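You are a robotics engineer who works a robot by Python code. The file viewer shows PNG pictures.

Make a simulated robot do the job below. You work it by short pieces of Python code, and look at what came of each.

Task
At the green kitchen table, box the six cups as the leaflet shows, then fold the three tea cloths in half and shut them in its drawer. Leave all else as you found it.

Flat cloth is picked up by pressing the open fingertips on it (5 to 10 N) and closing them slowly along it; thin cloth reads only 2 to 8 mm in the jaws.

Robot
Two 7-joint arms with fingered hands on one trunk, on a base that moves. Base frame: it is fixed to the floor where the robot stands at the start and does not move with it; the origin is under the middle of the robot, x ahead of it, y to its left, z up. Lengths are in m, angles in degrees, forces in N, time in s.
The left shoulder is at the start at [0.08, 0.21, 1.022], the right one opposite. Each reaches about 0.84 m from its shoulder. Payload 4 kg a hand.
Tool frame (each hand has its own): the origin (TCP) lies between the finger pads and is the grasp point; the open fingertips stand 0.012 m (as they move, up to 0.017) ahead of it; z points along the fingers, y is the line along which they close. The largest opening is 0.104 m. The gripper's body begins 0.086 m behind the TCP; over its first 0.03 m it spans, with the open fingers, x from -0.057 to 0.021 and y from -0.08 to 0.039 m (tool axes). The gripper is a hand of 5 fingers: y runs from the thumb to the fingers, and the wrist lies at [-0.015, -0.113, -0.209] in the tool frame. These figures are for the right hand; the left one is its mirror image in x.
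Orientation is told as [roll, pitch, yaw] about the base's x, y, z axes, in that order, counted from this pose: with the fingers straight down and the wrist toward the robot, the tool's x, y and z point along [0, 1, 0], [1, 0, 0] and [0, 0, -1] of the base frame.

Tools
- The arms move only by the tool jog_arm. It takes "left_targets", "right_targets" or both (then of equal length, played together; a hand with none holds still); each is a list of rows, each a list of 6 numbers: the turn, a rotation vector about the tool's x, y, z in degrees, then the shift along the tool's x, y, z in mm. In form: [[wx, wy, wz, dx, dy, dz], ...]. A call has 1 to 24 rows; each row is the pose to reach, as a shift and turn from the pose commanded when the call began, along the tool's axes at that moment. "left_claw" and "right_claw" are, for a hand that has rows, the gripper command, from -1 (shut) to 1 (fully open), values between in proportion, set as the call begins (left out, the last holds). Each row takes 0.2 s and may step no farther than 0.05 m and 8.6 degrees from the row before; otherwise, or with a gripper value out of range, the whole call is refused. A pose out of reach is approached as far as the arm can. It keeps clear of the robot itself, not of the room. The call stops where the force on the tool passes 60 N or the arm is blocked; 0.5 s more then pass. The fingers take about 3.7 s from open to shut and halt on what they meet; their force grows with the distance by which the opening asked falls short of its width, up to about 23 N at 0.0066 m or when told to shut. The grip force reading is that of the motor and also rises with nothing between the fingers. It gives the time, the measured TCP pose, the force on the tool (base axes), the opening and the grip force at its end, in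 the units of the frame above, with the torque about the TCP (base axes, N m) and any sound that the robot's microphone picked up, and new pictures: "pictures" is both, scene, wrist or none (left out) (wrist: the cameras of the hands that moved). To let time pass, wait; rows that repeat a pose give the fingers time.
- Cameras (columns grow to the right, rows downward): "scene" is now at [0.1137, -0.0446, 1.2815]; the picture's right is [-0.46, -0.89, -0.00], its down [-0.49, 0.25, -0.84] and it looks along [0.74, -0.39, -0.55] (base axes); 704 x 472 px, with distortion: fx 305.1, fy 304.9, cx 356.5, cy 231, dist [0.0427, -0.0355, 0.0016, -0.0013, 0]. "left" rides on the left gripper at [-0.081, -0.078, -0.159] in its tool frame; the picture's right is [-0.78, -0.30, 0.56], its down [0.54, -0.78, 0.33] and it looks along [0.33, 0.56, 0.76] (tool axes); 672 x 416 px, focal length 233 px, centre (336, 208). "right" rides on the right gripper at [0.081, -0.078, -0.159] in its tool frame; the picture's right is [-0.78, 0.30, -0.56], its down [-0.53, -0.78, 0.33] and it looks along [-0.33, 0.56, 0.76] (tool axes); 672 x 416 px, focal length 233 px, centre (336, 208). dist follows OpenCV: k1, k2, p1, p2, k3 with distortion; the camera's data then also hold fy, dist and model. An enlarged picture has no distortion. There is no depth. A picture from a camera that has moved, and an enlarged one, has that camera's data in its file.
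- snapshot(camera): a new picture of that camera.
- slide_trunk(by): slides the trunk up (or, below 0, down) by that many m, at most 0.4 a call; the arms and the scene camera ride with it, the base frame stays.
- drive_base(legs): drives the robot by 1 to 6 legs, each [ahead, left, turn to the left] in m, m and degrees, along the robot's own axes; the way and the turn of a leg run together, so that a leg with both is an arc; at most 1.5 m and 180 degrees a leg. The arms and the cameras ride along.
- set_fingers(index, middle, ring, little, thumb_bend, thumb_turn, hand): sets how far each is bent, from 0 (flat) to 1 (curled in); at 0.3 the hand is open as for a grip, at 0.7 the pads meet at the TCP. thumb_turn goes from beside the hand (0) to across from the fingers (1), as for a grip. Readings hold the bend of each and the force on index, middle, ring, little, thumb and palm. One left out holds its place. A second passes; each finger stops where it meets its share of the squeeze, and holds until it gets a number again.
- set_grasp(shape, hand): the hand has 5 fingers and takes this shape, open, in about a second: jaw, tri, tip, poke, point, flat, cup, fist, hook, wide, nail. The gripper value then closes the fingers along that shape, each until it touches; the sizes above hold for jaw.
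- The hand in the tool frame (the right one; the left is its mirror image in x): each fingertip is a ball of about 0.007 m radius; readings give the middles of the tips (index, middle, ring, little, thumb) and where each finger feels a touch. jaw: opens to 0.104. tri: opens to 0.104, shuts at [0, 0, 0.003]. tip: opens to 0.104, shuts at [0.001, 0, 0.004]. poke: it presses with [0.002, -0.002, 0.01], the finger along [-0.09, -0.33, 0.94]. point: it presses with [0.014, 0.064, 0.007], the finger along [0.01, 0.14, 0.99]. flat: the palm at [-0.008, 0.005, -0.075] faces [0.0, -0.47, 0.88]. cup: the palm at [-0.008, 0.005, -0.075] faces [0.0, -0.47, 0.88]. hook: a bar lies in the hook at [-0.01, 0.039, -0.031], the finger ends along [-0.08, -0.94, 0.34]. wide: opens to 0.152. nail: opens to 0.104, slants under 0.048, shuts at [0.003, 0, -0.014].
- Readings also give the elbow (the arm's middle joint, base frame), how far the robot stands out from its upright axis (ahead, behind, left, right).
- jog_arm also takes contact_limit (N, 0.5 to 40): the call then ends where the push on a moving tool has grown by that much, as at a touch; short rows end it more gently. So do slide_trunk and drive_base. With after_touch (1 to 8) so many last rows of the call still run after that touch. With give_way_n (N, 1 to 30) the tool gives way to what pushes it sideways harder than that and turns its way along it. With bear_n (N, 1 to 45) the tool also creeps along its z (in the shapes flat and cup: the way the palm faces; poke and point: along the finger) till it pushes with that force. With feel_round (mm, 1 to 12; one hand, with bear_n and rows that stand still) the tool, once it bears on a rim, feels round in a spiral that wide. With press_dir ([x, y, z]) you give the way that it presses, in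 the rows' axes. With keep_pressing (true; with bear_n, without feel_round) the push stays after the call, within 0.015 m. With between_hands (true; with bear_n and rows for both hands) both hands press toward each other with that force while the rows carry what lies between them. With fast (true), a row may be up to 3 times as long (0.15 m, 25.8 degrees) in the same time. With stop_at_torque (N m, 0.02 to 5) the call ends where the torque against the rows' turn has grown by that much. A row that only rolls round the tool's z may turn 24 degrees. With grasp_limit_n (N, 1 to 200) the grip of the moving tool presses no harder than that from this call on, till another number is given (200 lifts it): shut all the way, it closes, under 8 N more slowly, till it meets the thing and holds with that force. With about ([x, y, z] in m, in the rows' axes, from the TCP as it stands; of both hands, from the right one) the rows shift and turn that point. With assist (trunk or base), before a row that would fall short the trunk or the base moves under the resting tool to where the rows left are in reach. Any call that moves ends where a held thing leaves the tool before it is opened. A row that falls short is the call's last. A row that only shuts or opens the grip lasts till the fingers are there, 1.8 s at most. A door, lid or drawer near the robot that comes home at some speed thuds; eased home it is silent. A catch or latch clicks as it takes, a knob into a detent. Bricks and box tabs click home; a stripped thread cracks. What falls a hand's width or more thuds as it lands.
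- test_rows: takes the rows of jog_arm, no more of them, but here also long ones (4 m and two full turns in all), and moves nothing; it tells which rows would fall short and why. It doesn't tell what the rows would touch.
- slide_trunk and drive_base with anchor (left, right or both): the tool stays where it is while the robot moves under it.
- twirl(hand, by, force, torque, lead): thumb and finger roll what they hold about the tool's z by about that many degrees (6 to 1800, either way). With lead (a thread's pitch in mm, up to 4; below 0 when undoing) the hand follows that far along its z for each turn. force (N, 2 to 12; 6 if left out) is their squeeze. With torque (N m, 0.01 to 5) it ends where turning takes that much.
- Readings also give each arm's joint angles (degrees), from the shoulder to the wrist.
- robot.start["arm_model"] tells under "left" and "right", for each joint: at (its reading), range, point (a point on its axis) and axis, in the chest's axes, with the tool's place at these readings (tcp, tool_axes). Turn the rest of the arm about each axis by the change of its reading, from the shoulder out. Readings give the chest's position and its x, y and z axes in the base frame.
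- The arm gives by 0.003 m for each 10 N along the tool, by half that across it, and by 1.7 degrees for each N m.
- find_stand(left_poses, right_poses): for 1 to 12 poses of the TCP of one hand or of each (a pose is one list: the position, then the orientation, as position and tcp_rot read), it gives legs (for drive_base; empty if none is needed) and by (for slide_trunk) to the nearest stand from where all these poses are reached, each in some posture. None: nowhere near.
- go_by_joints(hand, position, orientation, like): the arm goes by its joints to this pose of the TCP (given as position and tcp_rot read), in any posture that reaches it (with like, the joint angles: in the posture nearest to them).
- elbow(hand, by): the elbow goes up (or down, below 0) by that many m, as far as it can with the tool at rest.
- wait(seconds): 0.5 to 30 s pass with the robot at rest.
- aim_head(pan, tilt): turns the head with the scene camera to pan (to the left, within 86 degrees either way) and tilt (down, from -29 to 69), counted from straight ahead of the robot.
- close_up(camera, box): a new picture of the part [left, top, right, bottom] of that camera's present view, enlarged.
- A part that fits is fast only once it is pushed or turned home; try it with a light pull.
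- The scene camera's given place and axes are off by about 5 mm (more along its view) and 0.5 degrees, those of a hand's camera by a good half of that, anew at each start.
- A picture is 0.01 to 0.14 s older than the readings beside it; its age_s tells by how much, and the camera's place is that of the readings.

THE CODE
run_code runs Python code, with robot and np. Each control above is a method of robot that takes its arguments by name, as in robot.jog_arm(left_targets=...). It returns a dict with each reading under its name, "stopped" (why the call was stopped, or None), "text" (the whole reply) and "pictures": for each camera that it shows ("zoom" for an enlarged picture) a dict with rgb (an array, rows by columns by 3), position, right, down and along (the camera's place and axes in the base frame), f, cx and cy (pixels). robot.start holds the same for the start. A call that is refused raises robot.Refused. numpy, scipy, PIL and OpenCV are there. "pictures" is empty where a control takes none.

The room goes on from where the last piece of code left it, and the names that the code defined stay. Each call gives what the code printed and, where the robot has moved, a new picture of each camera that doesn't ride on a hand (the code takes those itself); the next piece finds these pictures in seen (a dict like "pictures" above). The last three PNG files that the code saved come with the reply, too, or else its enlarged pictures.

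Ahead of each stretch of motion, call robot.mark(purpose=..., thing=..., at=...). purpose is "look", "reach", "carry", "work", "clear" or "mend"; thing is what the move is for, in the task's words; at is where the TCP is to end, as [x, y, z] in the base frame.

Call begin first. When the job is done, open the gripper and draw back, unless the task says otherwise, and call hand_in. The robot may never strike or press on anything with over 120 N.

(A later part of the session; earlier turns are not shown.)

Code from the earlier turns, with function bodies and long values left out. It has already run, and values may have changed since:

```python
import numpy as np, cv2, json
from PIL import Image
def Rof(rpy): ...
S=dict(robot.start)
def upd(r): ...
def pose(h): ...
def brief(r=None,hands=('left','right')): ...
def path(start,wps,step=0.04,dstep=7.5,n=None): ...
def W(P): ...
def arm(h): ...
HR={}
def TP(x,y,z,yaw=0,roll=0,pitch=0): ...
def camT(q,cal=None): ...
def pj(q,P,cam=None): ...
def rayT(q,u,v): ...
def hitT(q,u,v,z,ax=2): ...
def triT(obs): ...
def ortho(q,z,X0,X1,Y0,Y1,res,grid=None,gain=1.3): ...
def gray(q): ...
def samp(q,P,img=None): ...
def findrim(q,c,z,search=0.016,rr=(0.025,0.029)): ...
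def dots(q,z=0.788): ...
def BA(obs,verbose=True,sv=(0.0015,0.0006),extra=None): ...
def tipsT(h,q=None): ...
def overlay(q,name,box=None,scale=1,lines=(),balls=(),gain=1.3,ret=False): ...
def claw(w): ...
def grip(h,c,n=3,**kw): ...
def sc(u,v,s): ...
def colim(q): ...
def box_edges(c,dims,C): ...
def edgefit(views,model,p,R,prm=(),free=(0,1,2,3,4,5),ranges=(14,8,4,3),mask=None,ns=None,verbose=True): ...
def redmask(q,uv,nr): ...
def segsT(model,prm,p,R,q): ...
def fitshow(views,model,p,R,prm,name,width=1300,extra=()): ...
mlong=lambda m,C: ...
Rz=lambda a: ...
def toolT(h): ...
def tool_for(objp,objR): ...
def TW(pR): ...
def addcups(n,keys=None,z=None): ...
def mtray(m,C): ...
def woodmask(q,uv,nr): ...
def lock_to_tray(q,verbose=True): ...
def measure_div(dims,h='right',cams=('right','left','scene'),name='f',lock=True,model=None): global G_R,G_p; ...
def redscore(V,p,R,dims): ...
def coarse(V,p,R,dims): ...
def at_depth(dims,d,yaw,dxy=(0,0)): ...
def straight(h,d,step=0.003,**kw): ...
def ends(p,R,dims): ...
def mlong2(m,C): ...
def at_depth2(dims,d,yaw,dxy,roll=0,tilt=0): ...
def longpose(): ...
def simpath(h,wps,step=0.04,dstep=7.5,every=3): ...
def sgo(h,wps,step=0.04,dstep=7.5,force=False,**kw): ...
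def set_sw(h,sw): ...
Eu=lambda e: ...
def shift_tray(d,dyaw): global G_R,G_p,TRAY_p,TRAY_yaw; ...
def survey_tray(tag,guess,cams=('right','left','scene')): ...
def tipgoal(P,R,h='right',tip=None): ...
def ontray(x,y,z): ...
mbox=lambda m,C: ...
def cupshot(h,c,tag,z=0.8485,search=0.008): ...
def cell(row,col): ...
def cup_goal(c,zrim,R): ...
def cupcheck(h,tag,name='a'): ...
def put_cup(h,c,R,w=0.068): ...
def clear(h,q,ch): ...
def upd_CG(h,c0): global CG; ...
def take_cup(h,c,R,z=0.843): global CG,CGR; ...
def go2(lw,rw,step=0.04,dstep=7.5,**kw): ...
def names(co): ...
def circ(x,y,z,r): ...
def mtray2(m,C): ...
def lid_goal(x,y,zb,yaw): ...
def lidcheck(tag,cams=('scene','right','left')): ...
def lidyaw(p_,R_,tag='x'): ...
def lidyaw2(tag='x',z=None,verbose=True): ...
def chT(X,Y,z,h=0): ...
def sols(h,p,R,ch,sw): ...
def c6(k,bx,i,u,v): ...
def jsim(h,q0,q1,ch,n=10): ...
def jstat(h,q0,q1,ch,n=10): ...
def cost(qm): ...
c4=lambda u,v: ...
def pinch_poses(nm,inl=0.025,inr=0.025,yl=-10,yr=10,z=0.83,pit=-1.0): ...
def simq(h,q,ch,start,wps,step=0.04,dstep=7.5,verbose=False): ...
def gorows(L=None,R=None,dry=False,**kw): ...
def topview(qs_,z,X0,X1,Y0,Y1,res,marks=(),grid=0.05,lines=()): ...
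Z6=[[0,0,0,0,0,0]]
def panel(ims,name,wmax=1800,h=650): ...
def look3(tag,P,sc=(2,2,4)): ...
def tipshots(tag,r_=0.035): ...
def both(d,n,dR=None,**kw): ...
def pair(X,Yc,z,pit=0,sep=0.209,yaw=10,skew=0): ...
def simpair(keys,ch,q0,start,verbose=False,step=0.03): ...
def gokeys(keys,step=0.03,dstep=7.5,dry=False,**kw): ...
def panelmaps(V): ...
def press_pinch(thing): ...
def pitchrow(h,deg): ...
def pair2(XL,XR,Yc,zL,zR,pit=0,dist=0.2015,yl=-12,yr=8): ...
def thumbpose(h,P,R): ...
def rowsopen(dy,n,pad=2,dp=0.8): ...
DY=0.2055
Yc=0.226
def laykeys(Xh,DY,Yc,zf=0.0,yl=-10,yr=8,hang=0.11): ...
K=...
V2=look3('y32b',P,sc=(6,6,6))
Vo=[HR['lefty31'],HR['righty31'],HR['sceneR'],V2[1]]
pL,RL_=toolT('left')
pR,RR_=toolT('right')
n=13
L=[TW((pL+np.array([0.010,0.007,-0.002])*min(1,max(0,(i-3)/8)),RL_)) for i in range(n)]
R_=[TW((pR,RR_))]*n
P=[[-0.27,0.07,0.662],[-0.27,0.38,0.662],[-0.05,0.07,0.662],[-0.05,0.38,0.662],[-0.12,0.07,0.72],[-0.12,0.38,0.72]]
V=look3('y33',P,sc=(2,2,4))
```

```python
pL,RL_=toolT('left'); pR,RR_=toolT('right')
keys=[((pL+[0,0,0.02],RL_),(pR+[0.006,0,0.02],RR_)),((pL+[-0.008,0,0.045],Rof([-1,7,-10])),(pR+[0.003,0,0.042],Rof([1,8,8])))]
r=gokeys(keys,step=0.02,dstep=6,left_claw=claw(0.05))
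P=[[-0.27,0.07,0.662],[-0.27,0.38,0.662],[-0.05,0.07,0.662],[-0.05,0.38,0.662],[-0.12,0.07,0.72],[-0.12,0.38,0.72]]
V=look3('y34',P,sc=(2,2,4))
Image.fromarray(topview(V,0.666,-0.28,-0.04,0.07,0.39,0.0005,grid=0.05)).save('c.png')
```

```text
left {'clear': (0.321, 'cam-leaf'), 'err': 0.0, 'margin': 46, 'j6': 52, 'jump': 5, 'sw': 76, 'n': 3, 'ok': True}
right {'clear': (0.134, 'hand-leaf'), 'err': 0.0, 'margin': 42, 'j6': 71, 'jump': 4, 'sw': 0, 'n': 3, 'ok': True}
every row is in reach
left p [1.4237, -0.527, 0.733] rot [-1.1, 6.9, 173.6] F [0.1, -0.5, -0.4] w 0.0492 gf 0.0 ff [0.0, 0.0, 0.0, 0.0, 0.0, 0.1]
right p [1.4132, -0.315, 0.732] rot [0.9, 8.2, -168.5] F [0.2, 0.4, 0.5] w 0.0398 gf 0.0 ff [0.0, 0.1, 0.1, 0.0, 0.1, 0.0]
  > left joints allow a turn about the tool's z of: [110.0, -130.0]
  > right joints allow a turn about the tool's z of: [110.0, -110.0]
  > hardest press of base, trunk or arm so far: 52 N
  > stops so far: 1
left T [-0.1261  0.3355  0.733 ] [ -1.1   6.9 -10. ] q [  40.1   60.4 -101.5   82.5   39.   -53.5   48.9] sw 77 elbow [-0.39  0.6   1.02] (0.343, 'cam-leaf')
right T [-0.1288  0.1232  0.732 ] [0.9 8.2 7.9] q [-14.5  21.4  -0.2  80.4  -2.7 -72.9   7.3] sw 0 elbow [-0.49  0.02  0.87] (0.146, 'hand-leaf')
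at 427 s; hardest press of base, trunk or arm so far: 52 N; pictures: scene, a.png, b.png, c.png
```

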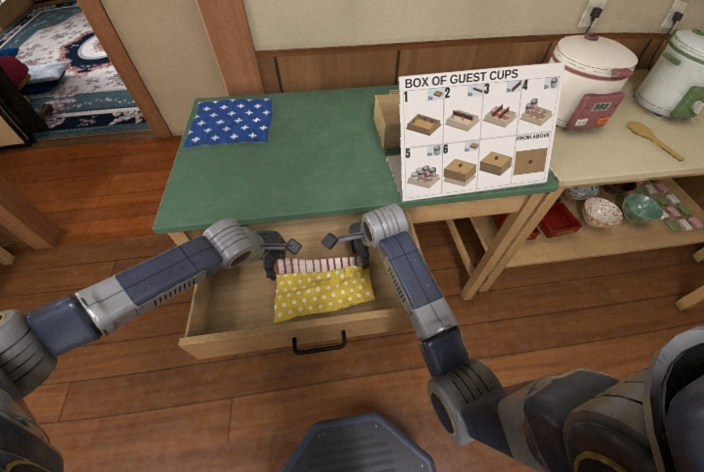

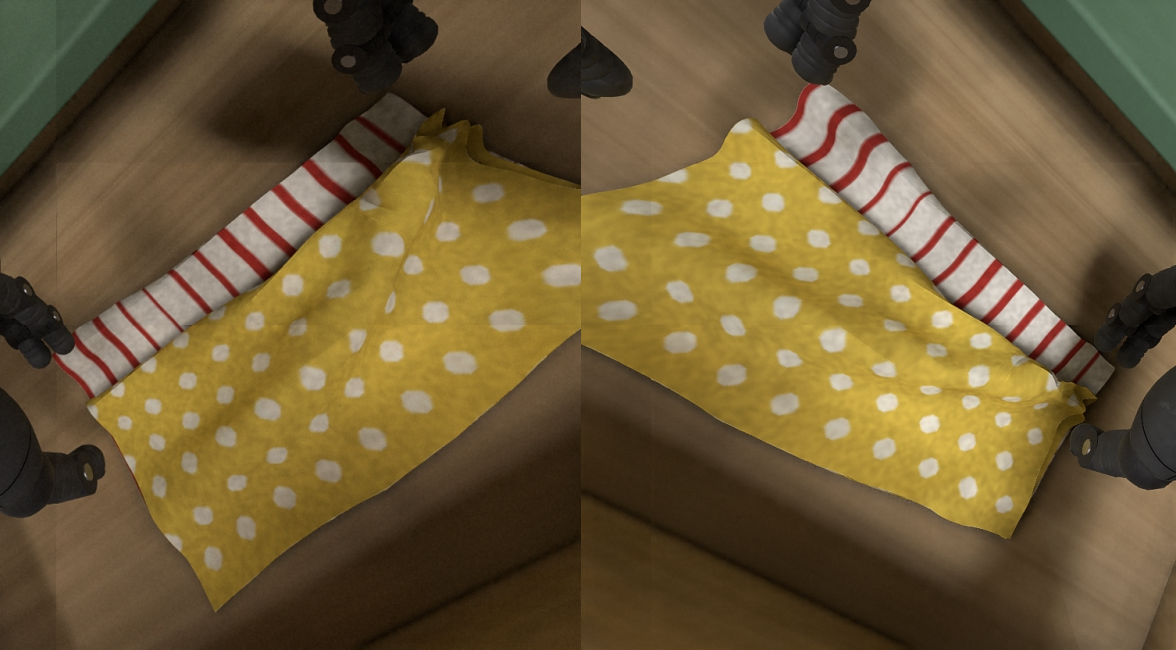

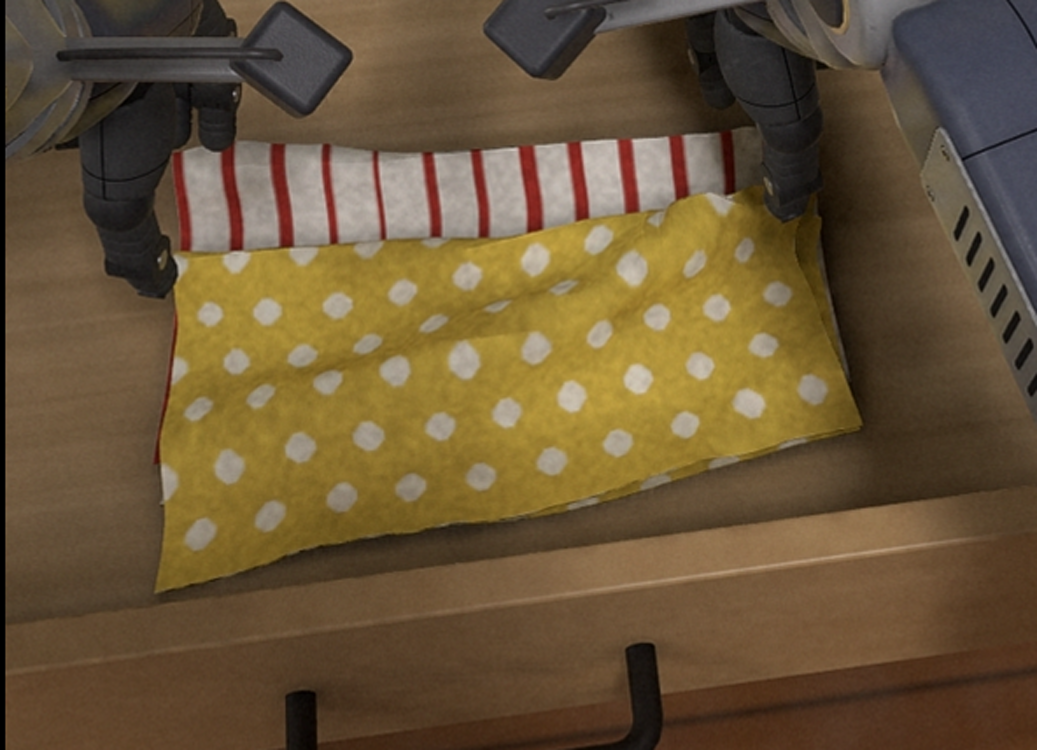

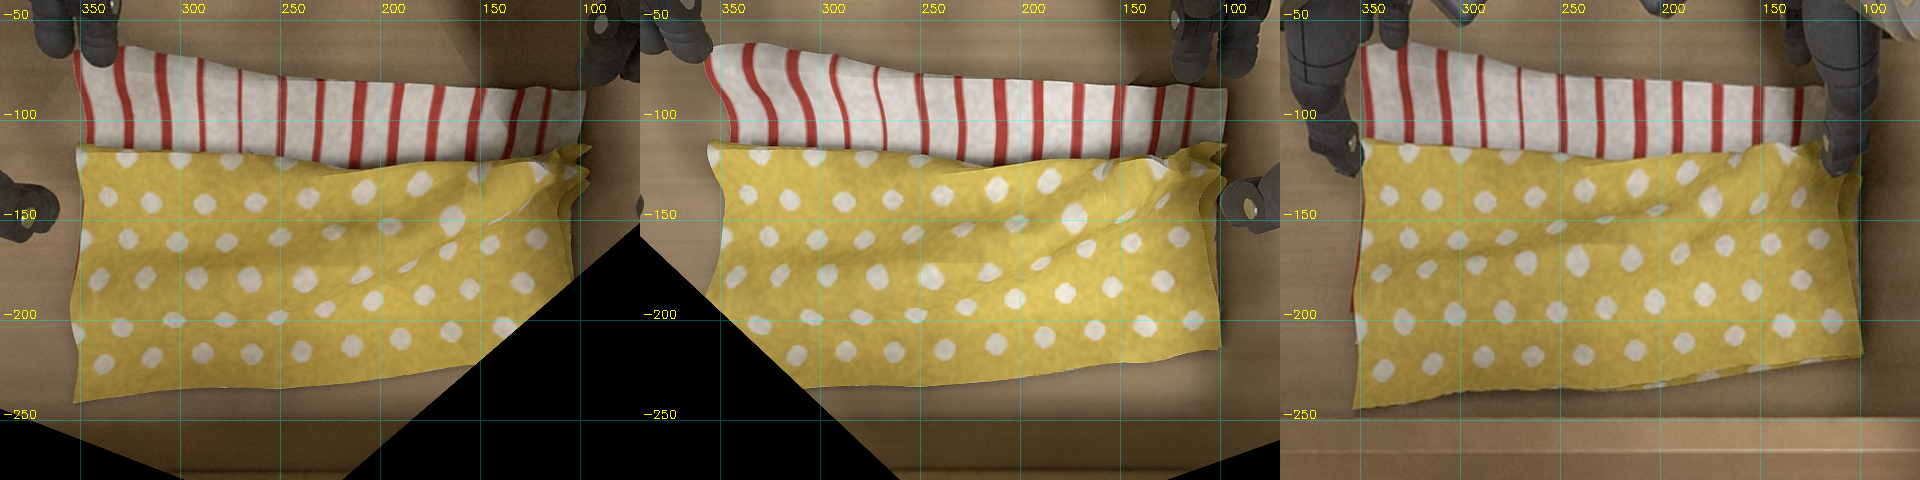

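```python
P=[[-0.17,0.085,0.662],[-0.17,0.19,0.662],[-0.08,0.085,0.69],[-0.08,0.19,0.69]]
V2=look3('y34b',P,sc=(6,6,6))
Image.fromarray(np.vstack([topview(V2,z,-0.17,-0.08,0.08,0.22,0.00025,grid=0.02) for z in(0.668,0.678,0.688)])).save('c.png')
```

```text
at 427 s; hardest press of base, trunk or arm so far: 52 N; pictures: a.png, b.png, c.png
```

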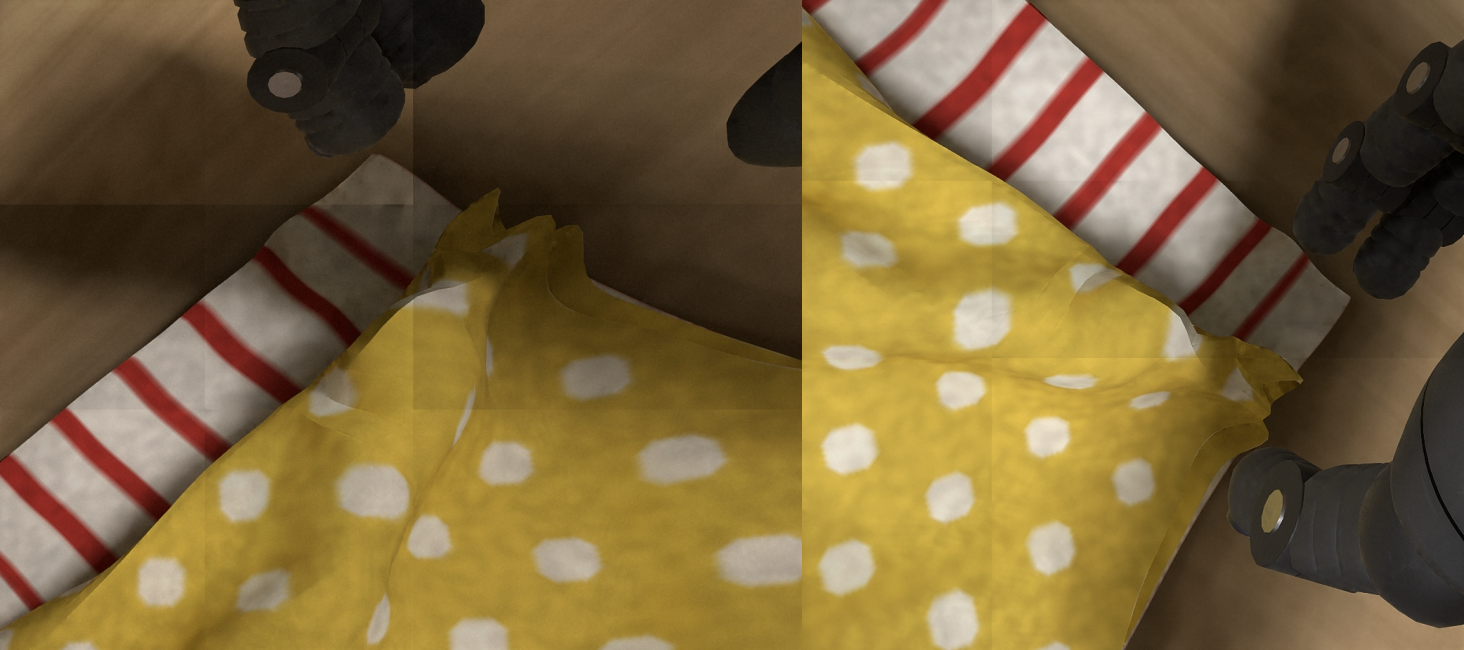

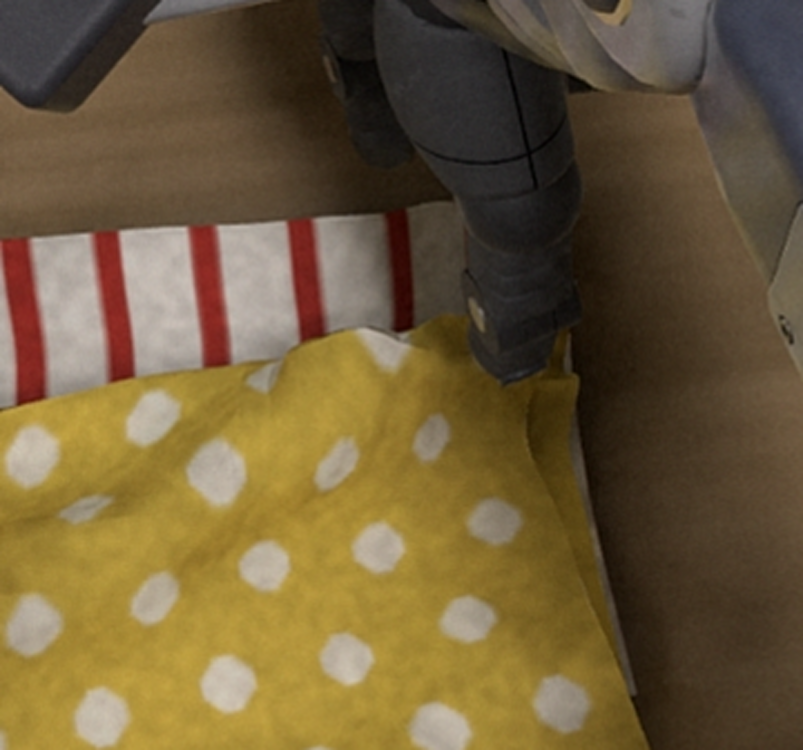

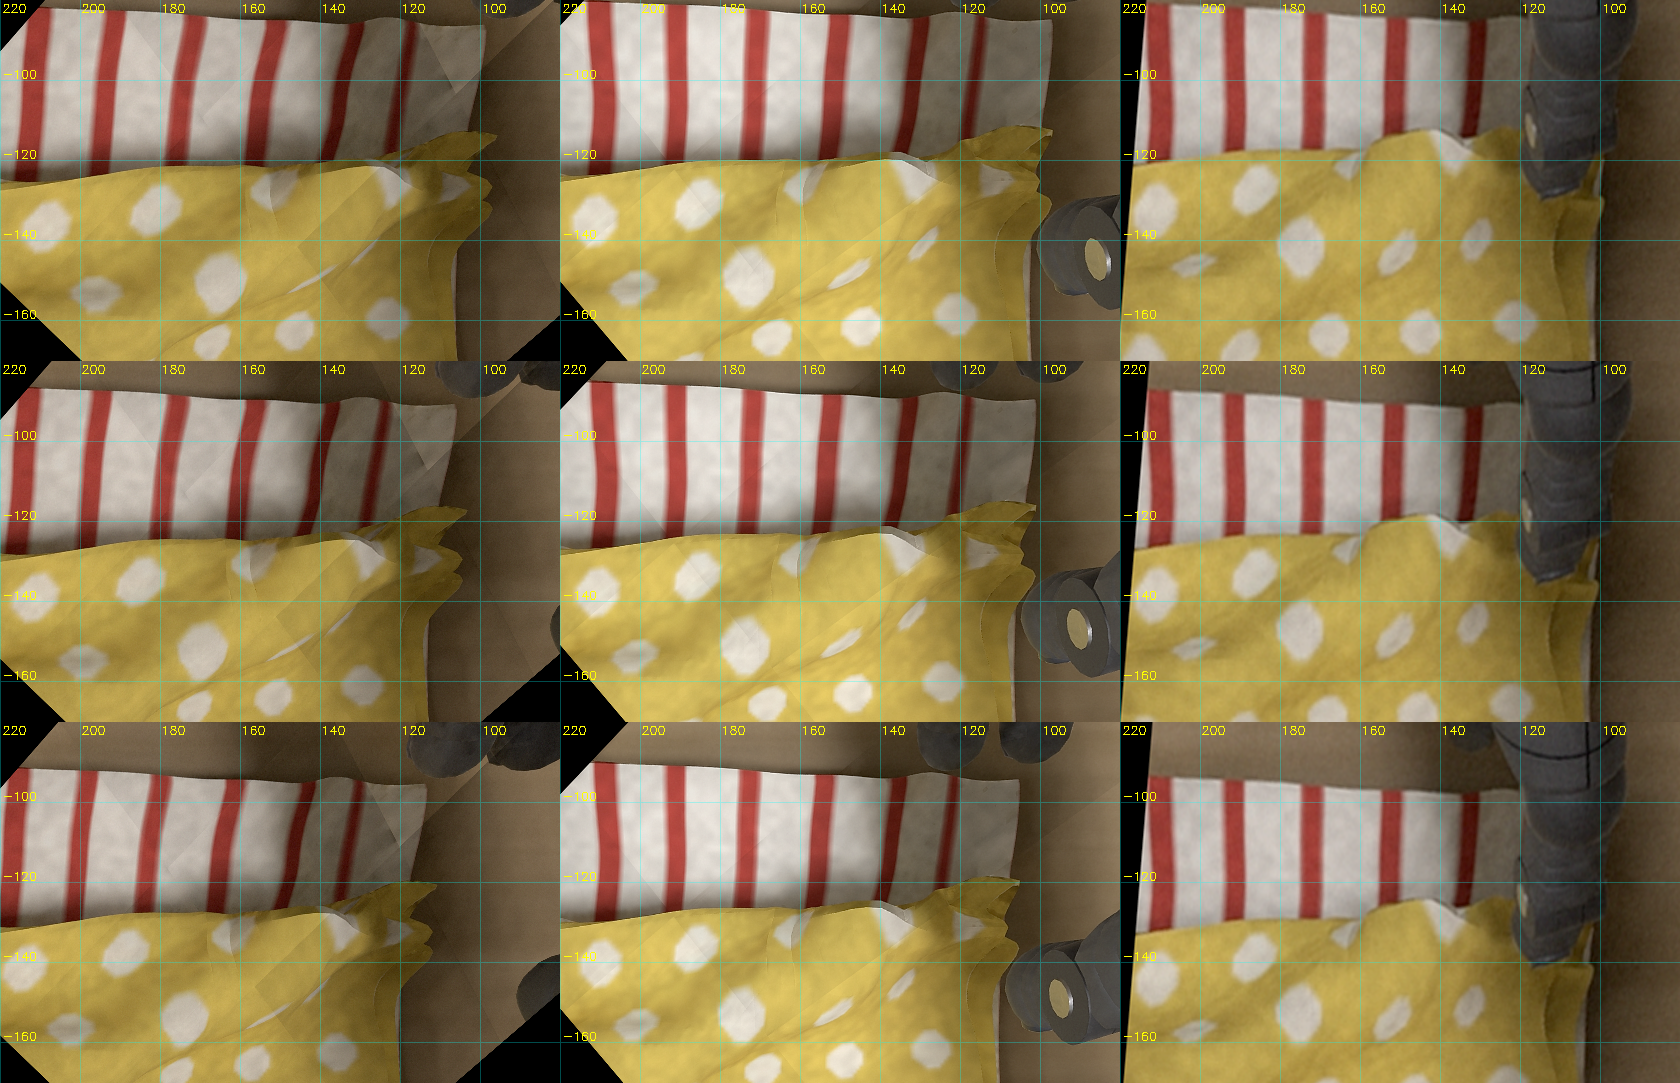

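```python
def fingpose(h,P,R):
    t=np.mean(np.array(S[h+'_fingertips'])[[0,1]],0); return (np.array(P)-R@t,R)
Rr_=Rof([0,11,3])
robot.mark(purpose="work",thing="yellow tea cloth",at=list(W(fingpose('right',[-0.097,0.126,0.677],Rr_)[0])))
ks=[fingpose('right',p,Rr_) for p in([-0.135,0.126,0.708],[-0.146,0.126,0.688],[-0.142,0.126,0.6765],[-0.125,0.126,0.6755],[-0.098,0.126,0.6755],[-0.094,0.126,0.69],[-0.10,0.126,0.725])]
ps=path(pose('right'),[TW(k) for k in ks],0.012,6)
print(len(ps),simpath('right',[TW(k) for k in ks],0.012,6,0))
r=gorows(None,ps)
P=[[-0.27,0.07,0.662],[-0.27,0.38,0.662],[-0.05,0.07,0.662],[-0.05,0.38,0.662],[-0.12,0.07,0.72],[-0.12,0.38,0.72]]
V=look3('y35',P,sc=(2,2,4))
Image.fromarray(topview(V,0.666,-0.28,-0.04,0.07,0.39,0.0005,grid=0.05)).save('c.png')
```

```text
14 {'clear': (0.134, 'hand-leaf'), 'err': 0.0, 'margin': 39, 'j6': 68, 'jump': 3, 'sw': 0, 'n': 14, 'ok': True}
every row is in reach
right p [1.4104, -0.3171, 0.7343] rot [-0.2, 10.9, -173.3] F [-0.1, -0.1, 0.3] w 0.0398 gf 0.1 ff [0.0, 0.0, 0.0, 0.1, 0.0, 0.0]
  > right joints allow a turn about the tool's z of: [100.0, -110.0]
  > hardest press of base, trunk or arm so far: 52 N
  > stops so far: 1
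right T [-0.1259  0.1252  0.7343] [-0.2 10.9  3.1] q [-15.7  24.4  -0.5  77.6  -5.9 -76.4  13.2] sw 0 elbow [-0.48  0.02  0.88] (0.145, 'hand-leaf')
at 431 s; hardest press of base, trunk or arm so far: 52 N; pictures: scene, a.png, b.png, c.png
```

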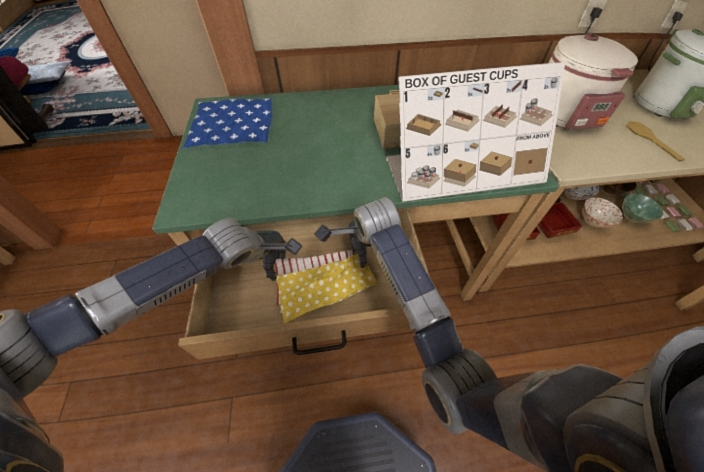

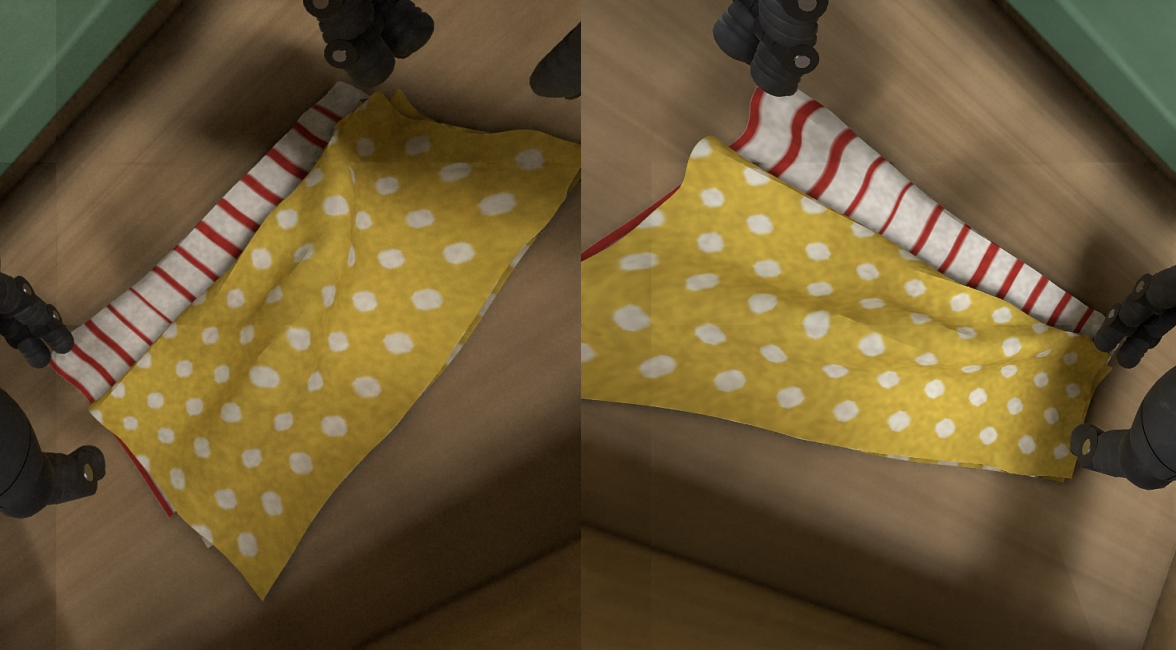

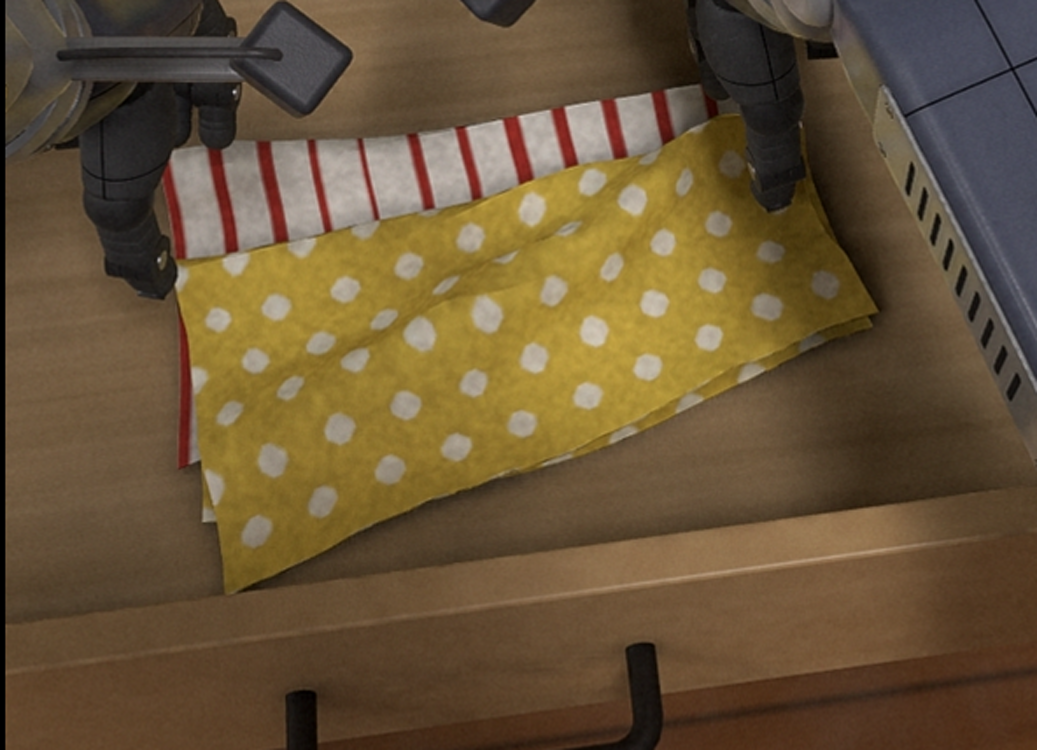

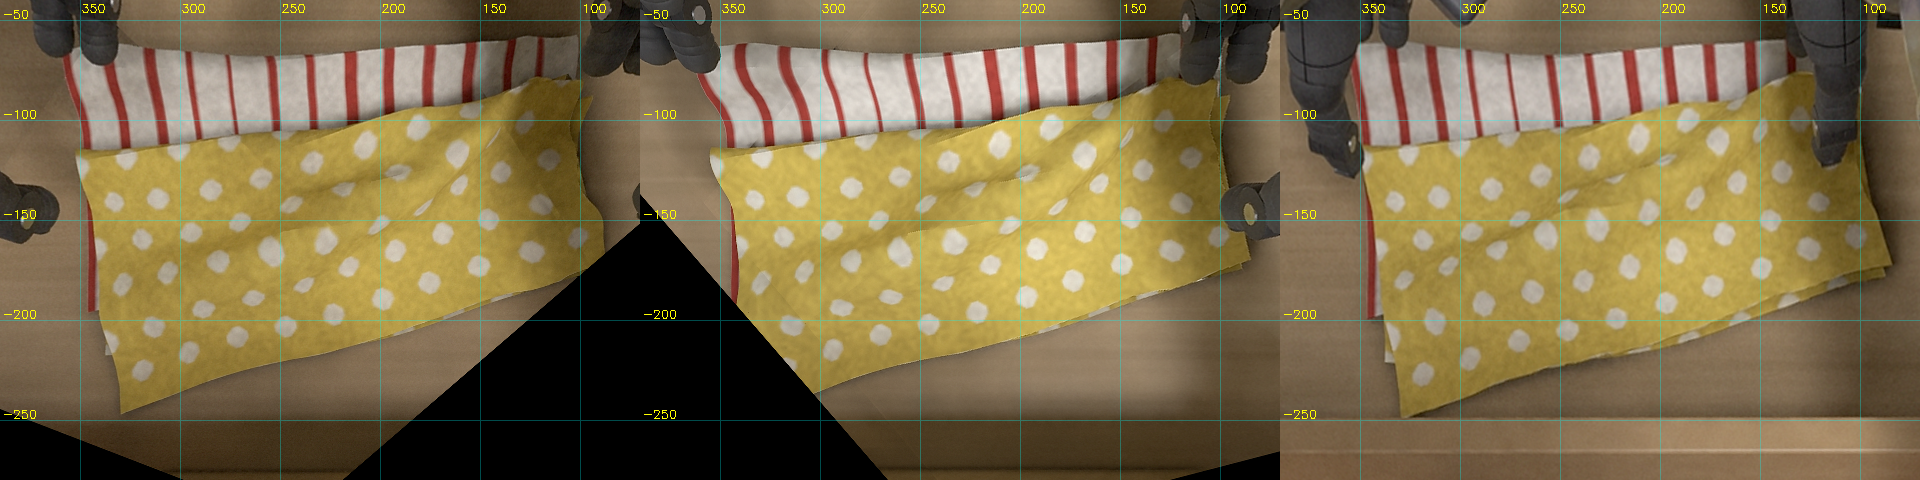

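```python
robot.mark(purpose="mend",thing="yellow tea cloth",at=list(W([-0.135,0.119,0.675])))
ks=[(np.array([-0.135,0.119,0.70]),Rof([0,0,10])),(np.array([-0.135,0.119,0.681]),Rof([0,-3,11]))]
ps=path(pose('right'),[TW(k) for k in ks],0.015,6)
print(len(ps),simpath('right',[TW(k) for k in ks],0.015,6,0))
r=gorows(None,ps)
r=upd(robot.jog_arm(right_targets=Z6*5,bear_n=4,keep_pressing=True)); brief(r,('right',)); print(tipsT('right')[[0,1,4]])
if r['stopped'] is None:
    r=upd(robot.jog_arm(right_targets=Z6*9,bear_n=4,right_claw=claw(0.083))); brief(r,('right',)); arm('right'); print(tipsT('right')[[0,1,4]])
P=[[-0.27,0.07,0.662],[-0.27,0.38,0.662],[-0.05,0.07,0.662],[-0.05,0.38,0.662],[-0.12,0.07,0.72],[-0.12,0.38,0.72]]
V=look3('y36',P,sc=(2,2,4))
Image.fromarray(topview(V,0.666,-0.28,-0.04,0.07,0.39,0.0005,grid=0.05)).save('c.png')
```

```text
4 {'clear': (0.146, 'hand-leaf'), 'err': 0.0, 'margin': 45, 'j6': 50, 'jump': 7, 'sw': 0, 'n': 4, 'ok': True}
every row is in reach
right p [1.4199, -0.3102, 0.6804] rot [0.0, -3.1, -165.8] F [-0.7, -0.2, 1.7] w 0.0398 gf 0.1 ff [0.0, 0.1, 0.0, 0.0, 0.0, 0.0]
  > right joints allow a turn about the tool's z of: [140.0, -130.0]
  > hardest press of base, trunk or arm so far: 52 N
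  > stops so far: 1
right T [-0.1358  0.1189  0.6804] [ 0.  -3.1 10.6] q [-13.6   9.9  -1.1  80.3  -3.4 -50.1   5.6] sw 0 elbow [-0.55  0.    0.86] (0.159, 'hand-leaf')
right p [1.4195, -0.3106, 0.6774] rot [0.0, -3.0, -165.9] F [-0.1, 0.0, 1.4] w 0.0398 gf 0.0 ff [0.0, 0.1, 0.1, 0.1, 0.1, 0.0]
  > left_mean force: [0.09, -0.18, -0.66]
  > right_mean force: [0.08, -0.09, 1.51]
  > right_still pressing with: 4
  > right joints allow a turn about the tool's z of: [130.0, -130.0]
  > hardest press of base, trunk or arm so far: 52 N
  > stops so far: 1
[[-0.1095  0.1329  0.6746]
 [-0.1074  0.1152  0.6748]
 [-0.163   0.1138  0.6726]]
right p [1.4186, -0.3108, 0.6702] rot [0.0, -3.2, -165.9] F [0.4, 0.5, 1.7] w 0.0826 gf 0.1 ff [0.0, 0.0, 0.0, 0.1, 0.1, 0.1]
  > left_mean force: [0.1, -0.2, -0.68]
  > right_mean force: [0.45, 0.48, 1.4]
  > right joints allow a turn about the tool's z of: [130.0, -130.0]
  > hardest press of base, trunk or arm so far: 52 N
  > stops so far: 1
right T [-0.1344  0.1194  0.6702] [ 0.  -3.2 10.5] q [-13.7  10.1  -1.1  78.1  -3.6 -48.    5.9] sw 0 elbow [-0.55  0.    0.86] (0.159, 'hand-leaf')
[[-0.0878  0.1367  0.6702]
 [-0.0843  0.1189  0.6688]
 [-0.1833  0.1099  0.6644]]
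at 436 s; hardest press of base, trunk or arm so far: 52 N; pictures: scene, a.png, b.png, c.png
```

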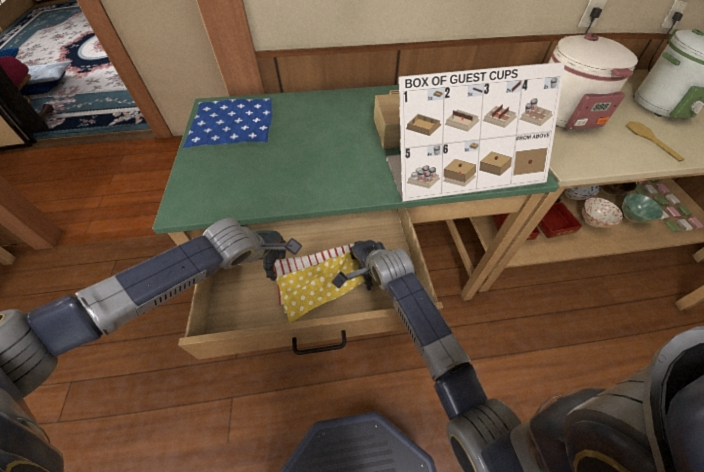

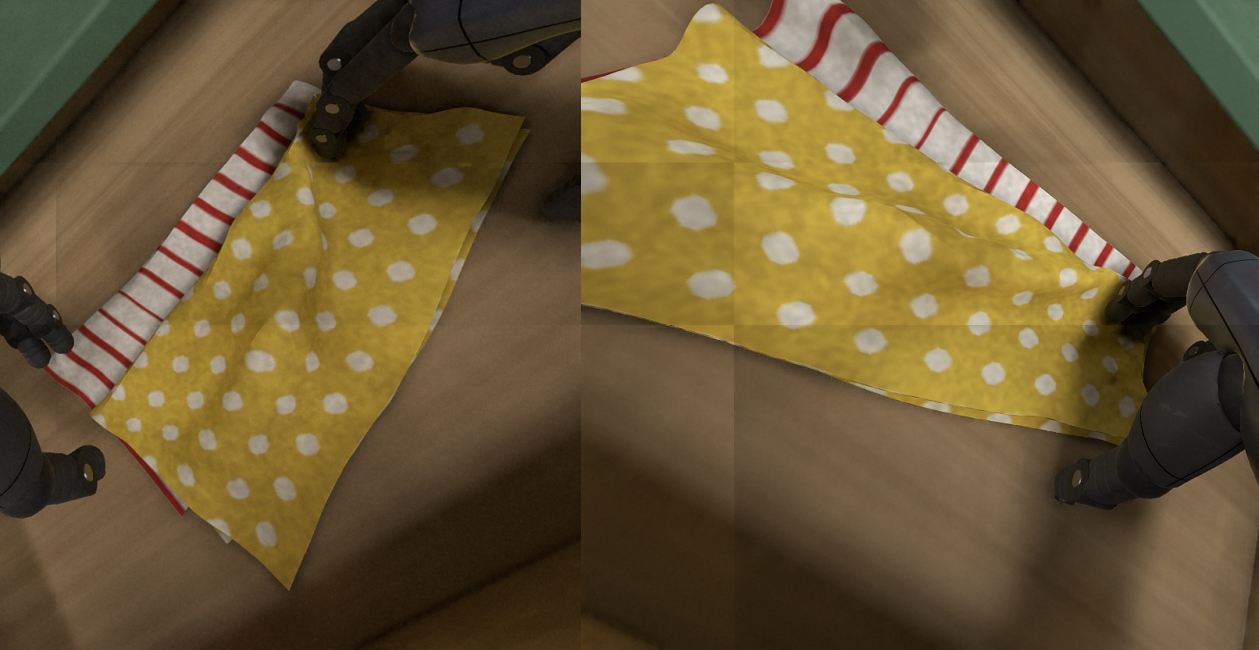

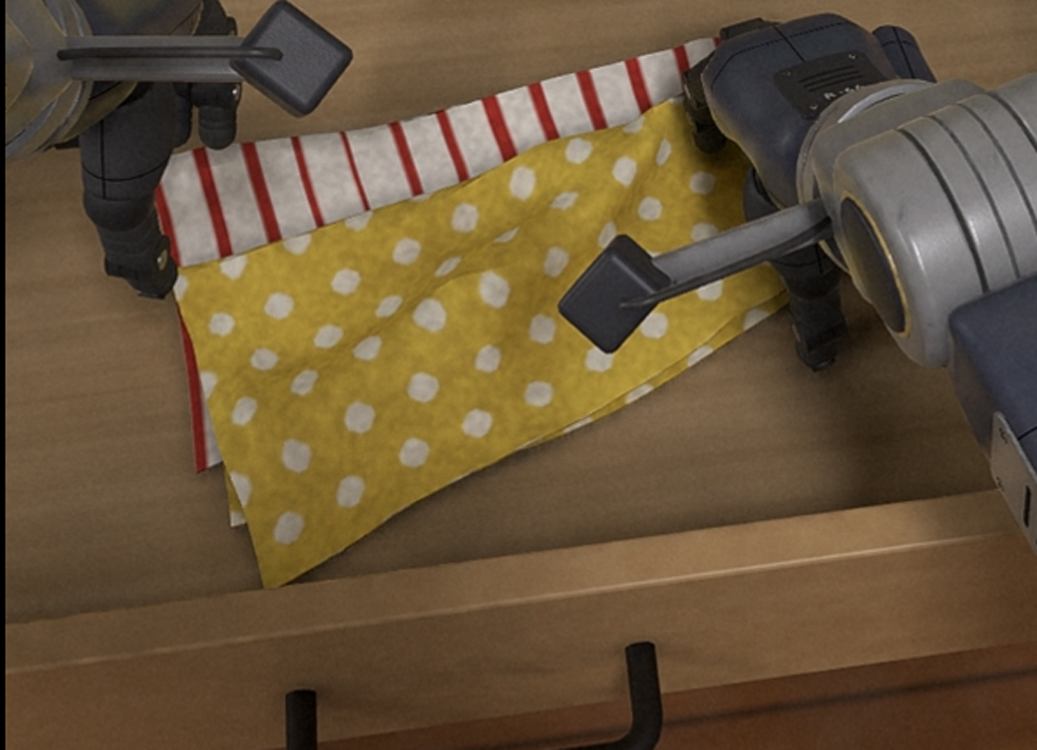

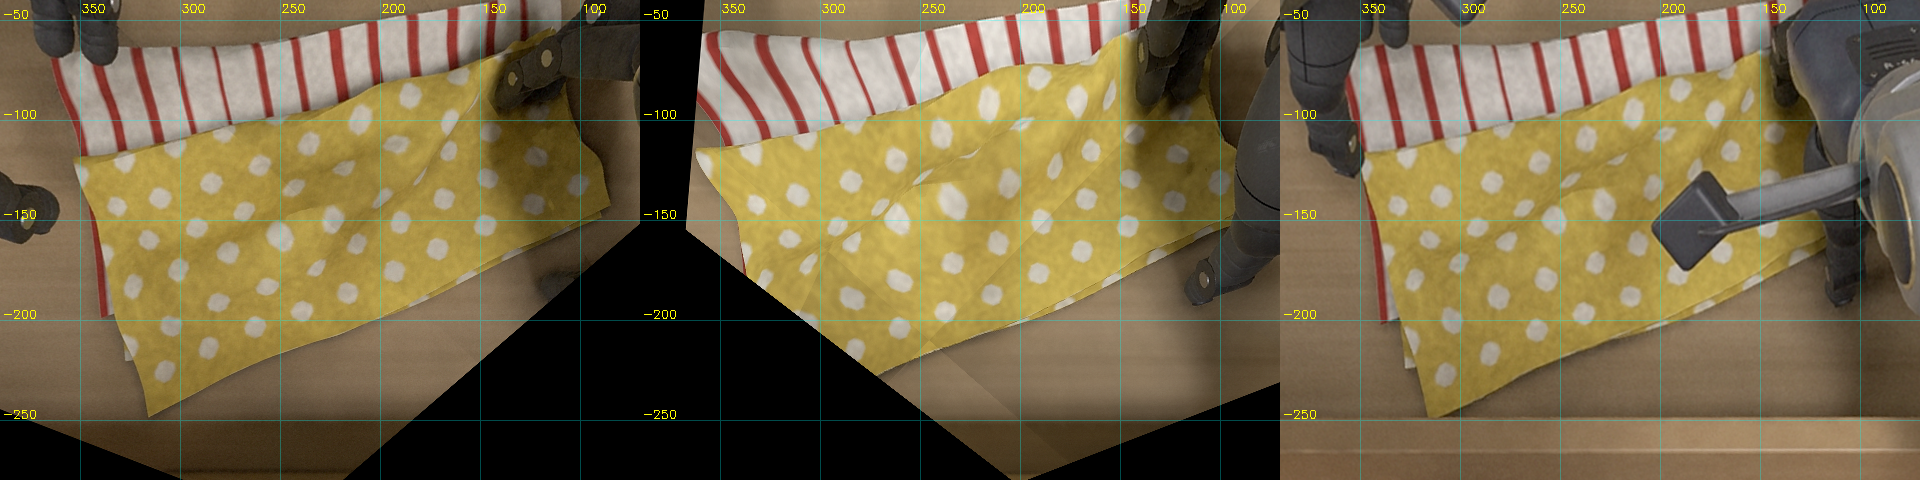

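```python
robot.mark(purpose="mend",thing="yellow tea cloth",at=list(W([-0.116,0.12,0.67])))
p0,R0_=toolT('right')
Rn=Rof([0,-5,16])
ks=[(p0+[0,0,0.016],R0_),(np.array([-0.125,0.12,0.694]),Rof([0,-4,13])),(np.array([-0.116,0.12,0.694]),Rn)]
ps=[TW(ks[0])]+[TW(ks[1])]*1+[TW(ks[2])]*5+[TW((np.array([-0.116,0.12,0.683]),Rn)),TW((np.array([-0.116,0.12,0.674]),Rn))]
# lift first, then close on the way
r=gorows(None,[TW((p0+[0,0,0.008],R0_)),TW(ks[0])])
r=gorows(None,ps[1:],right_claw=claw(0.04))
r=upd(robot.jog_arm(right_targets=Z6*8,bear_n=7,keep_pressing=True)); brief(r,('right',)); arm('right'); print(tipsT('right')[[0,1,4]])
P=[[-0.2,0.07,0.662],[-0.2,0.22,0.662],[-0.03,0.07,0.662],[-0.03,0.22,0.662],[-0.12,0.07,0.70]]
V=look3('y37',P,sc=(4,4,6))
```

```text
every row is in reach
right p [1.4188, -0.3107, 0.6855] rot [0.0, -3.1, -165.9] F [0.8, 0.4, -0.5] w 0.0845 gf 0.1 ff [0.0, 0.0, 0.1, 0.0, 0.0, 0.0]
  > right joints allow a turn about the tool's z of: [140.0, -130.0]
  > hardest press of base, trunk or arm so far: 52 N
  > stops so far: 1
right T [-0.1347  0.1193  0.6855] [ 0.  -3.1 10.5] q [-13.6  10.3  -1.1  80.9  -3.4 -51.1   5.6] sw 0 elbow [-0.55  0.    0.86] (0.157, 'hand-leaf')
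every row is in reach
right p [1.4001, -0.3126, 0.6753] rot [0.1, -4.9, -160.2] F [1.2, -1.2, 2.7] w 0.0394 gf 0.0 ff [0.0, 0.0, 0.0, 0.0, 0.0, 0.0]
  > right joints allow a turn about the tool's z of: [130.0, -110.0]
  > hardest press of base, trunk or arm so far: 52 N
  > stops so far: 1
right T [-0.1159  0.12    0.6753] [ 0.1 -4.9 16.2] q [-11.   12.7  -1.   75.4   4.  -46.2  -5.6] sw 0 elbow [-0.53  0.01  0.86] (0.142, 'hand-leaf')
right p [1.3999, -0.3129, 0.6747] rot [0.1, -4.7, -160.3] F [1.4, -0.7, 5.8] w 0.0398 gf 0.1 ff [0.1, 0.0, 0.0, 0.0, 0.0, 0.1]
  > left_mean force: [0.08, -0.18, -0.72]
  > right_mean force: [1.63, -0.72, 6.36]
  > right_still pressing with: 7
  > right joints allow a turn about the tool's z of: [130.0, -110.0]
  > hardest press of base, trunk or arm so far: 52 N
  > stops so far: 1
right T [-0.1157  0.1203  0.6747] [ 0.1 -4.7 16.1] q [-11.1  13.   -1.   75.    3.9 -46.3  -5.5] sw 0 elbow [-0.53  0.01  0.86] (0.142, 'hand-leaf')
[[-0.0914  0.1359  0.6732]
 [-0.0876  0.1192  0.6731]
 [-0.1423  0.113   0.6698]]
at 441 s; hardest press of base, trunk or arm so far: 52 N; pictures: scene, a.png, b.png
```

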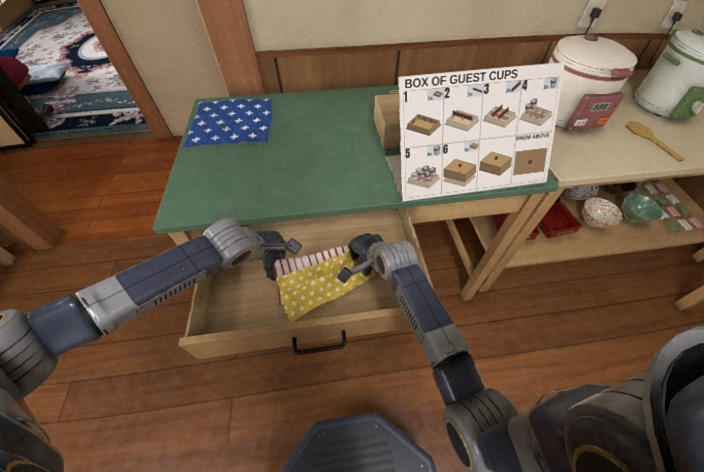

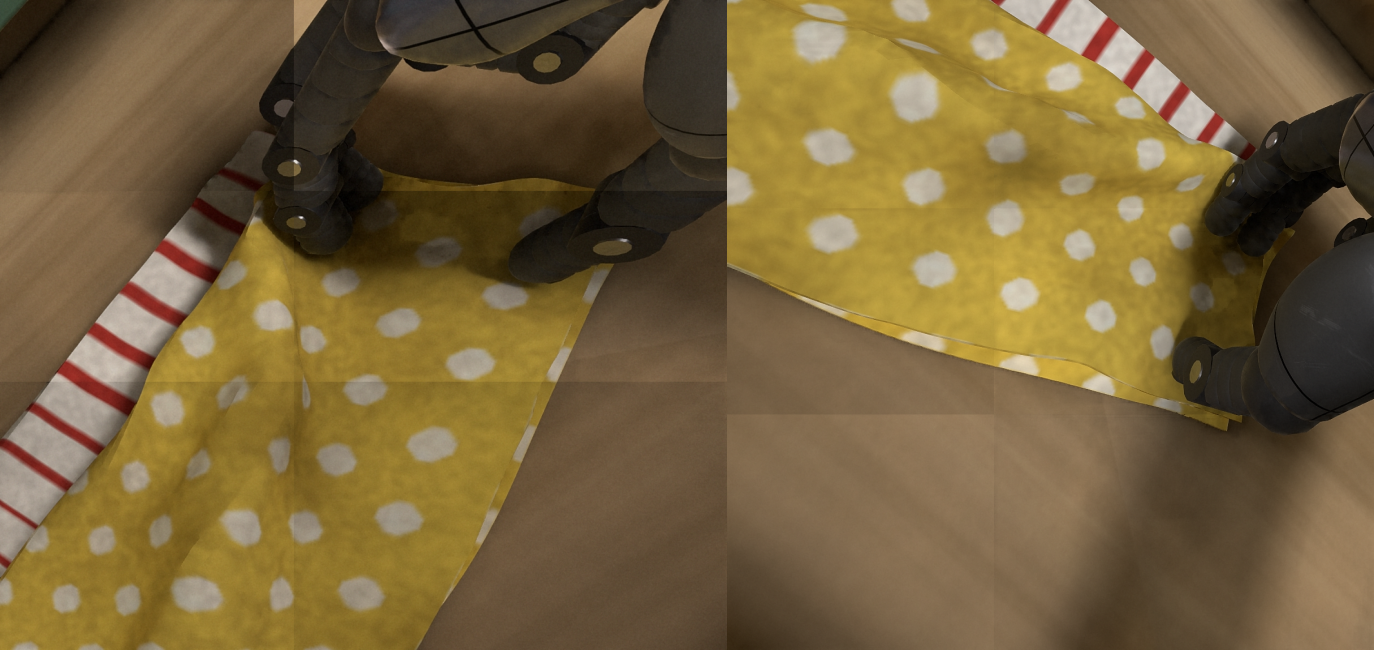

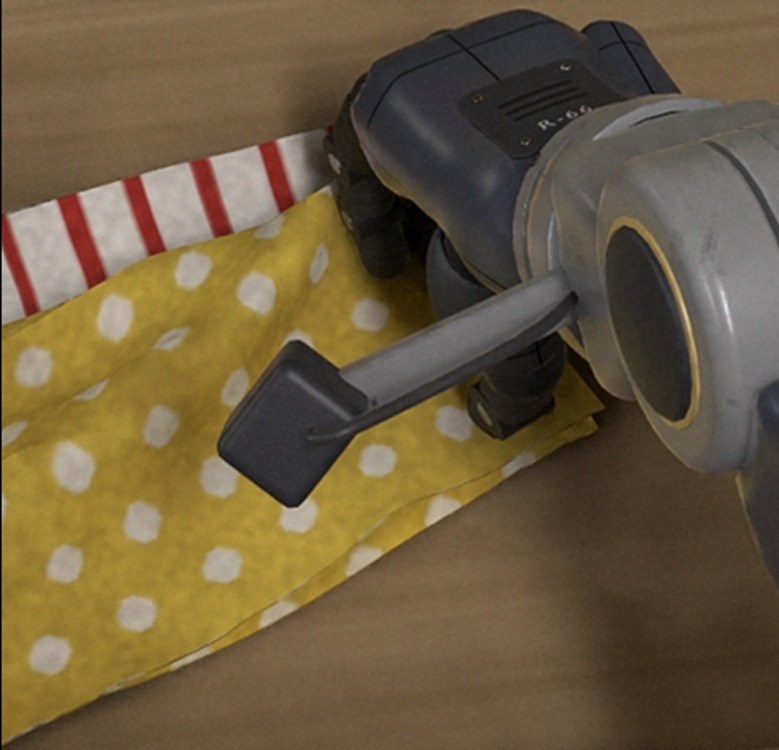

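```python
print(S['right_torque'])
r=upd(robot.jog_arm(right_targets=[[-0.5,0,0,0,0,0]]*9,bear_n=7,right_claw=claw(0.083))); brief(r,('right',)); arm('right'); print(tipsT('right')[[0,1,4]])
P=[[-0.27,0.07,0.662],[-0.27,0.38,0.662],[-0.02,0.07,0.662],[-0.02,0.38,0.662],[-0.12,0.07,0.72],[-0.12,0.38,0.72]]
V=look3('y38',P,sc=(2,2,4))
Image.fromarray(topview(V,0.664,-0.28,-0.01,0.07,0.39,0.0005,grid=0.05)).save('c.png')
```

```text
[0.37, -0.15, -0.16]
right p [1.3998, -0.3129, 0.6717] rot [0.1, -5.0, -160.3] F [1.3, -0.5, 6.2] w 0.0802 gf 0.0 ff [0.0, 0.0, 0.0, 0.1, 6.5, 0.0]
  > left_mean force: [-0.37, -0.09, -0.74]
  > right_mean force: [1.6, -0.41, 5.56]
  > right_touch: [-, -, -, -, [0.0041, -0.0529, 0.0116]]
  > right joints allow a turn about the tool's z of: [130.0, -110.0]
  > hardest press of base, trunk or arm so far: 52 N
  > stops so far: 1
right T [-0.1156  0.1203  0.6717] [ 0.1 -5.  16.1] q [-11.   12.8  -1.   74.6   4.2 -45.3  -5.6] sw 0 elbow [-0.53  0.01  0.86] (0.142, 'hand-leaf')
[[-0.0712  0.1427  0.6719]
 [-0.0666  0.1267  0.6714]
 [-0.1605  0.1074  0.6643]]
at 443 s; hardest press of base, trunk or arm so far: 52 N; pictures: scene, a.png, b.png, c.png
```

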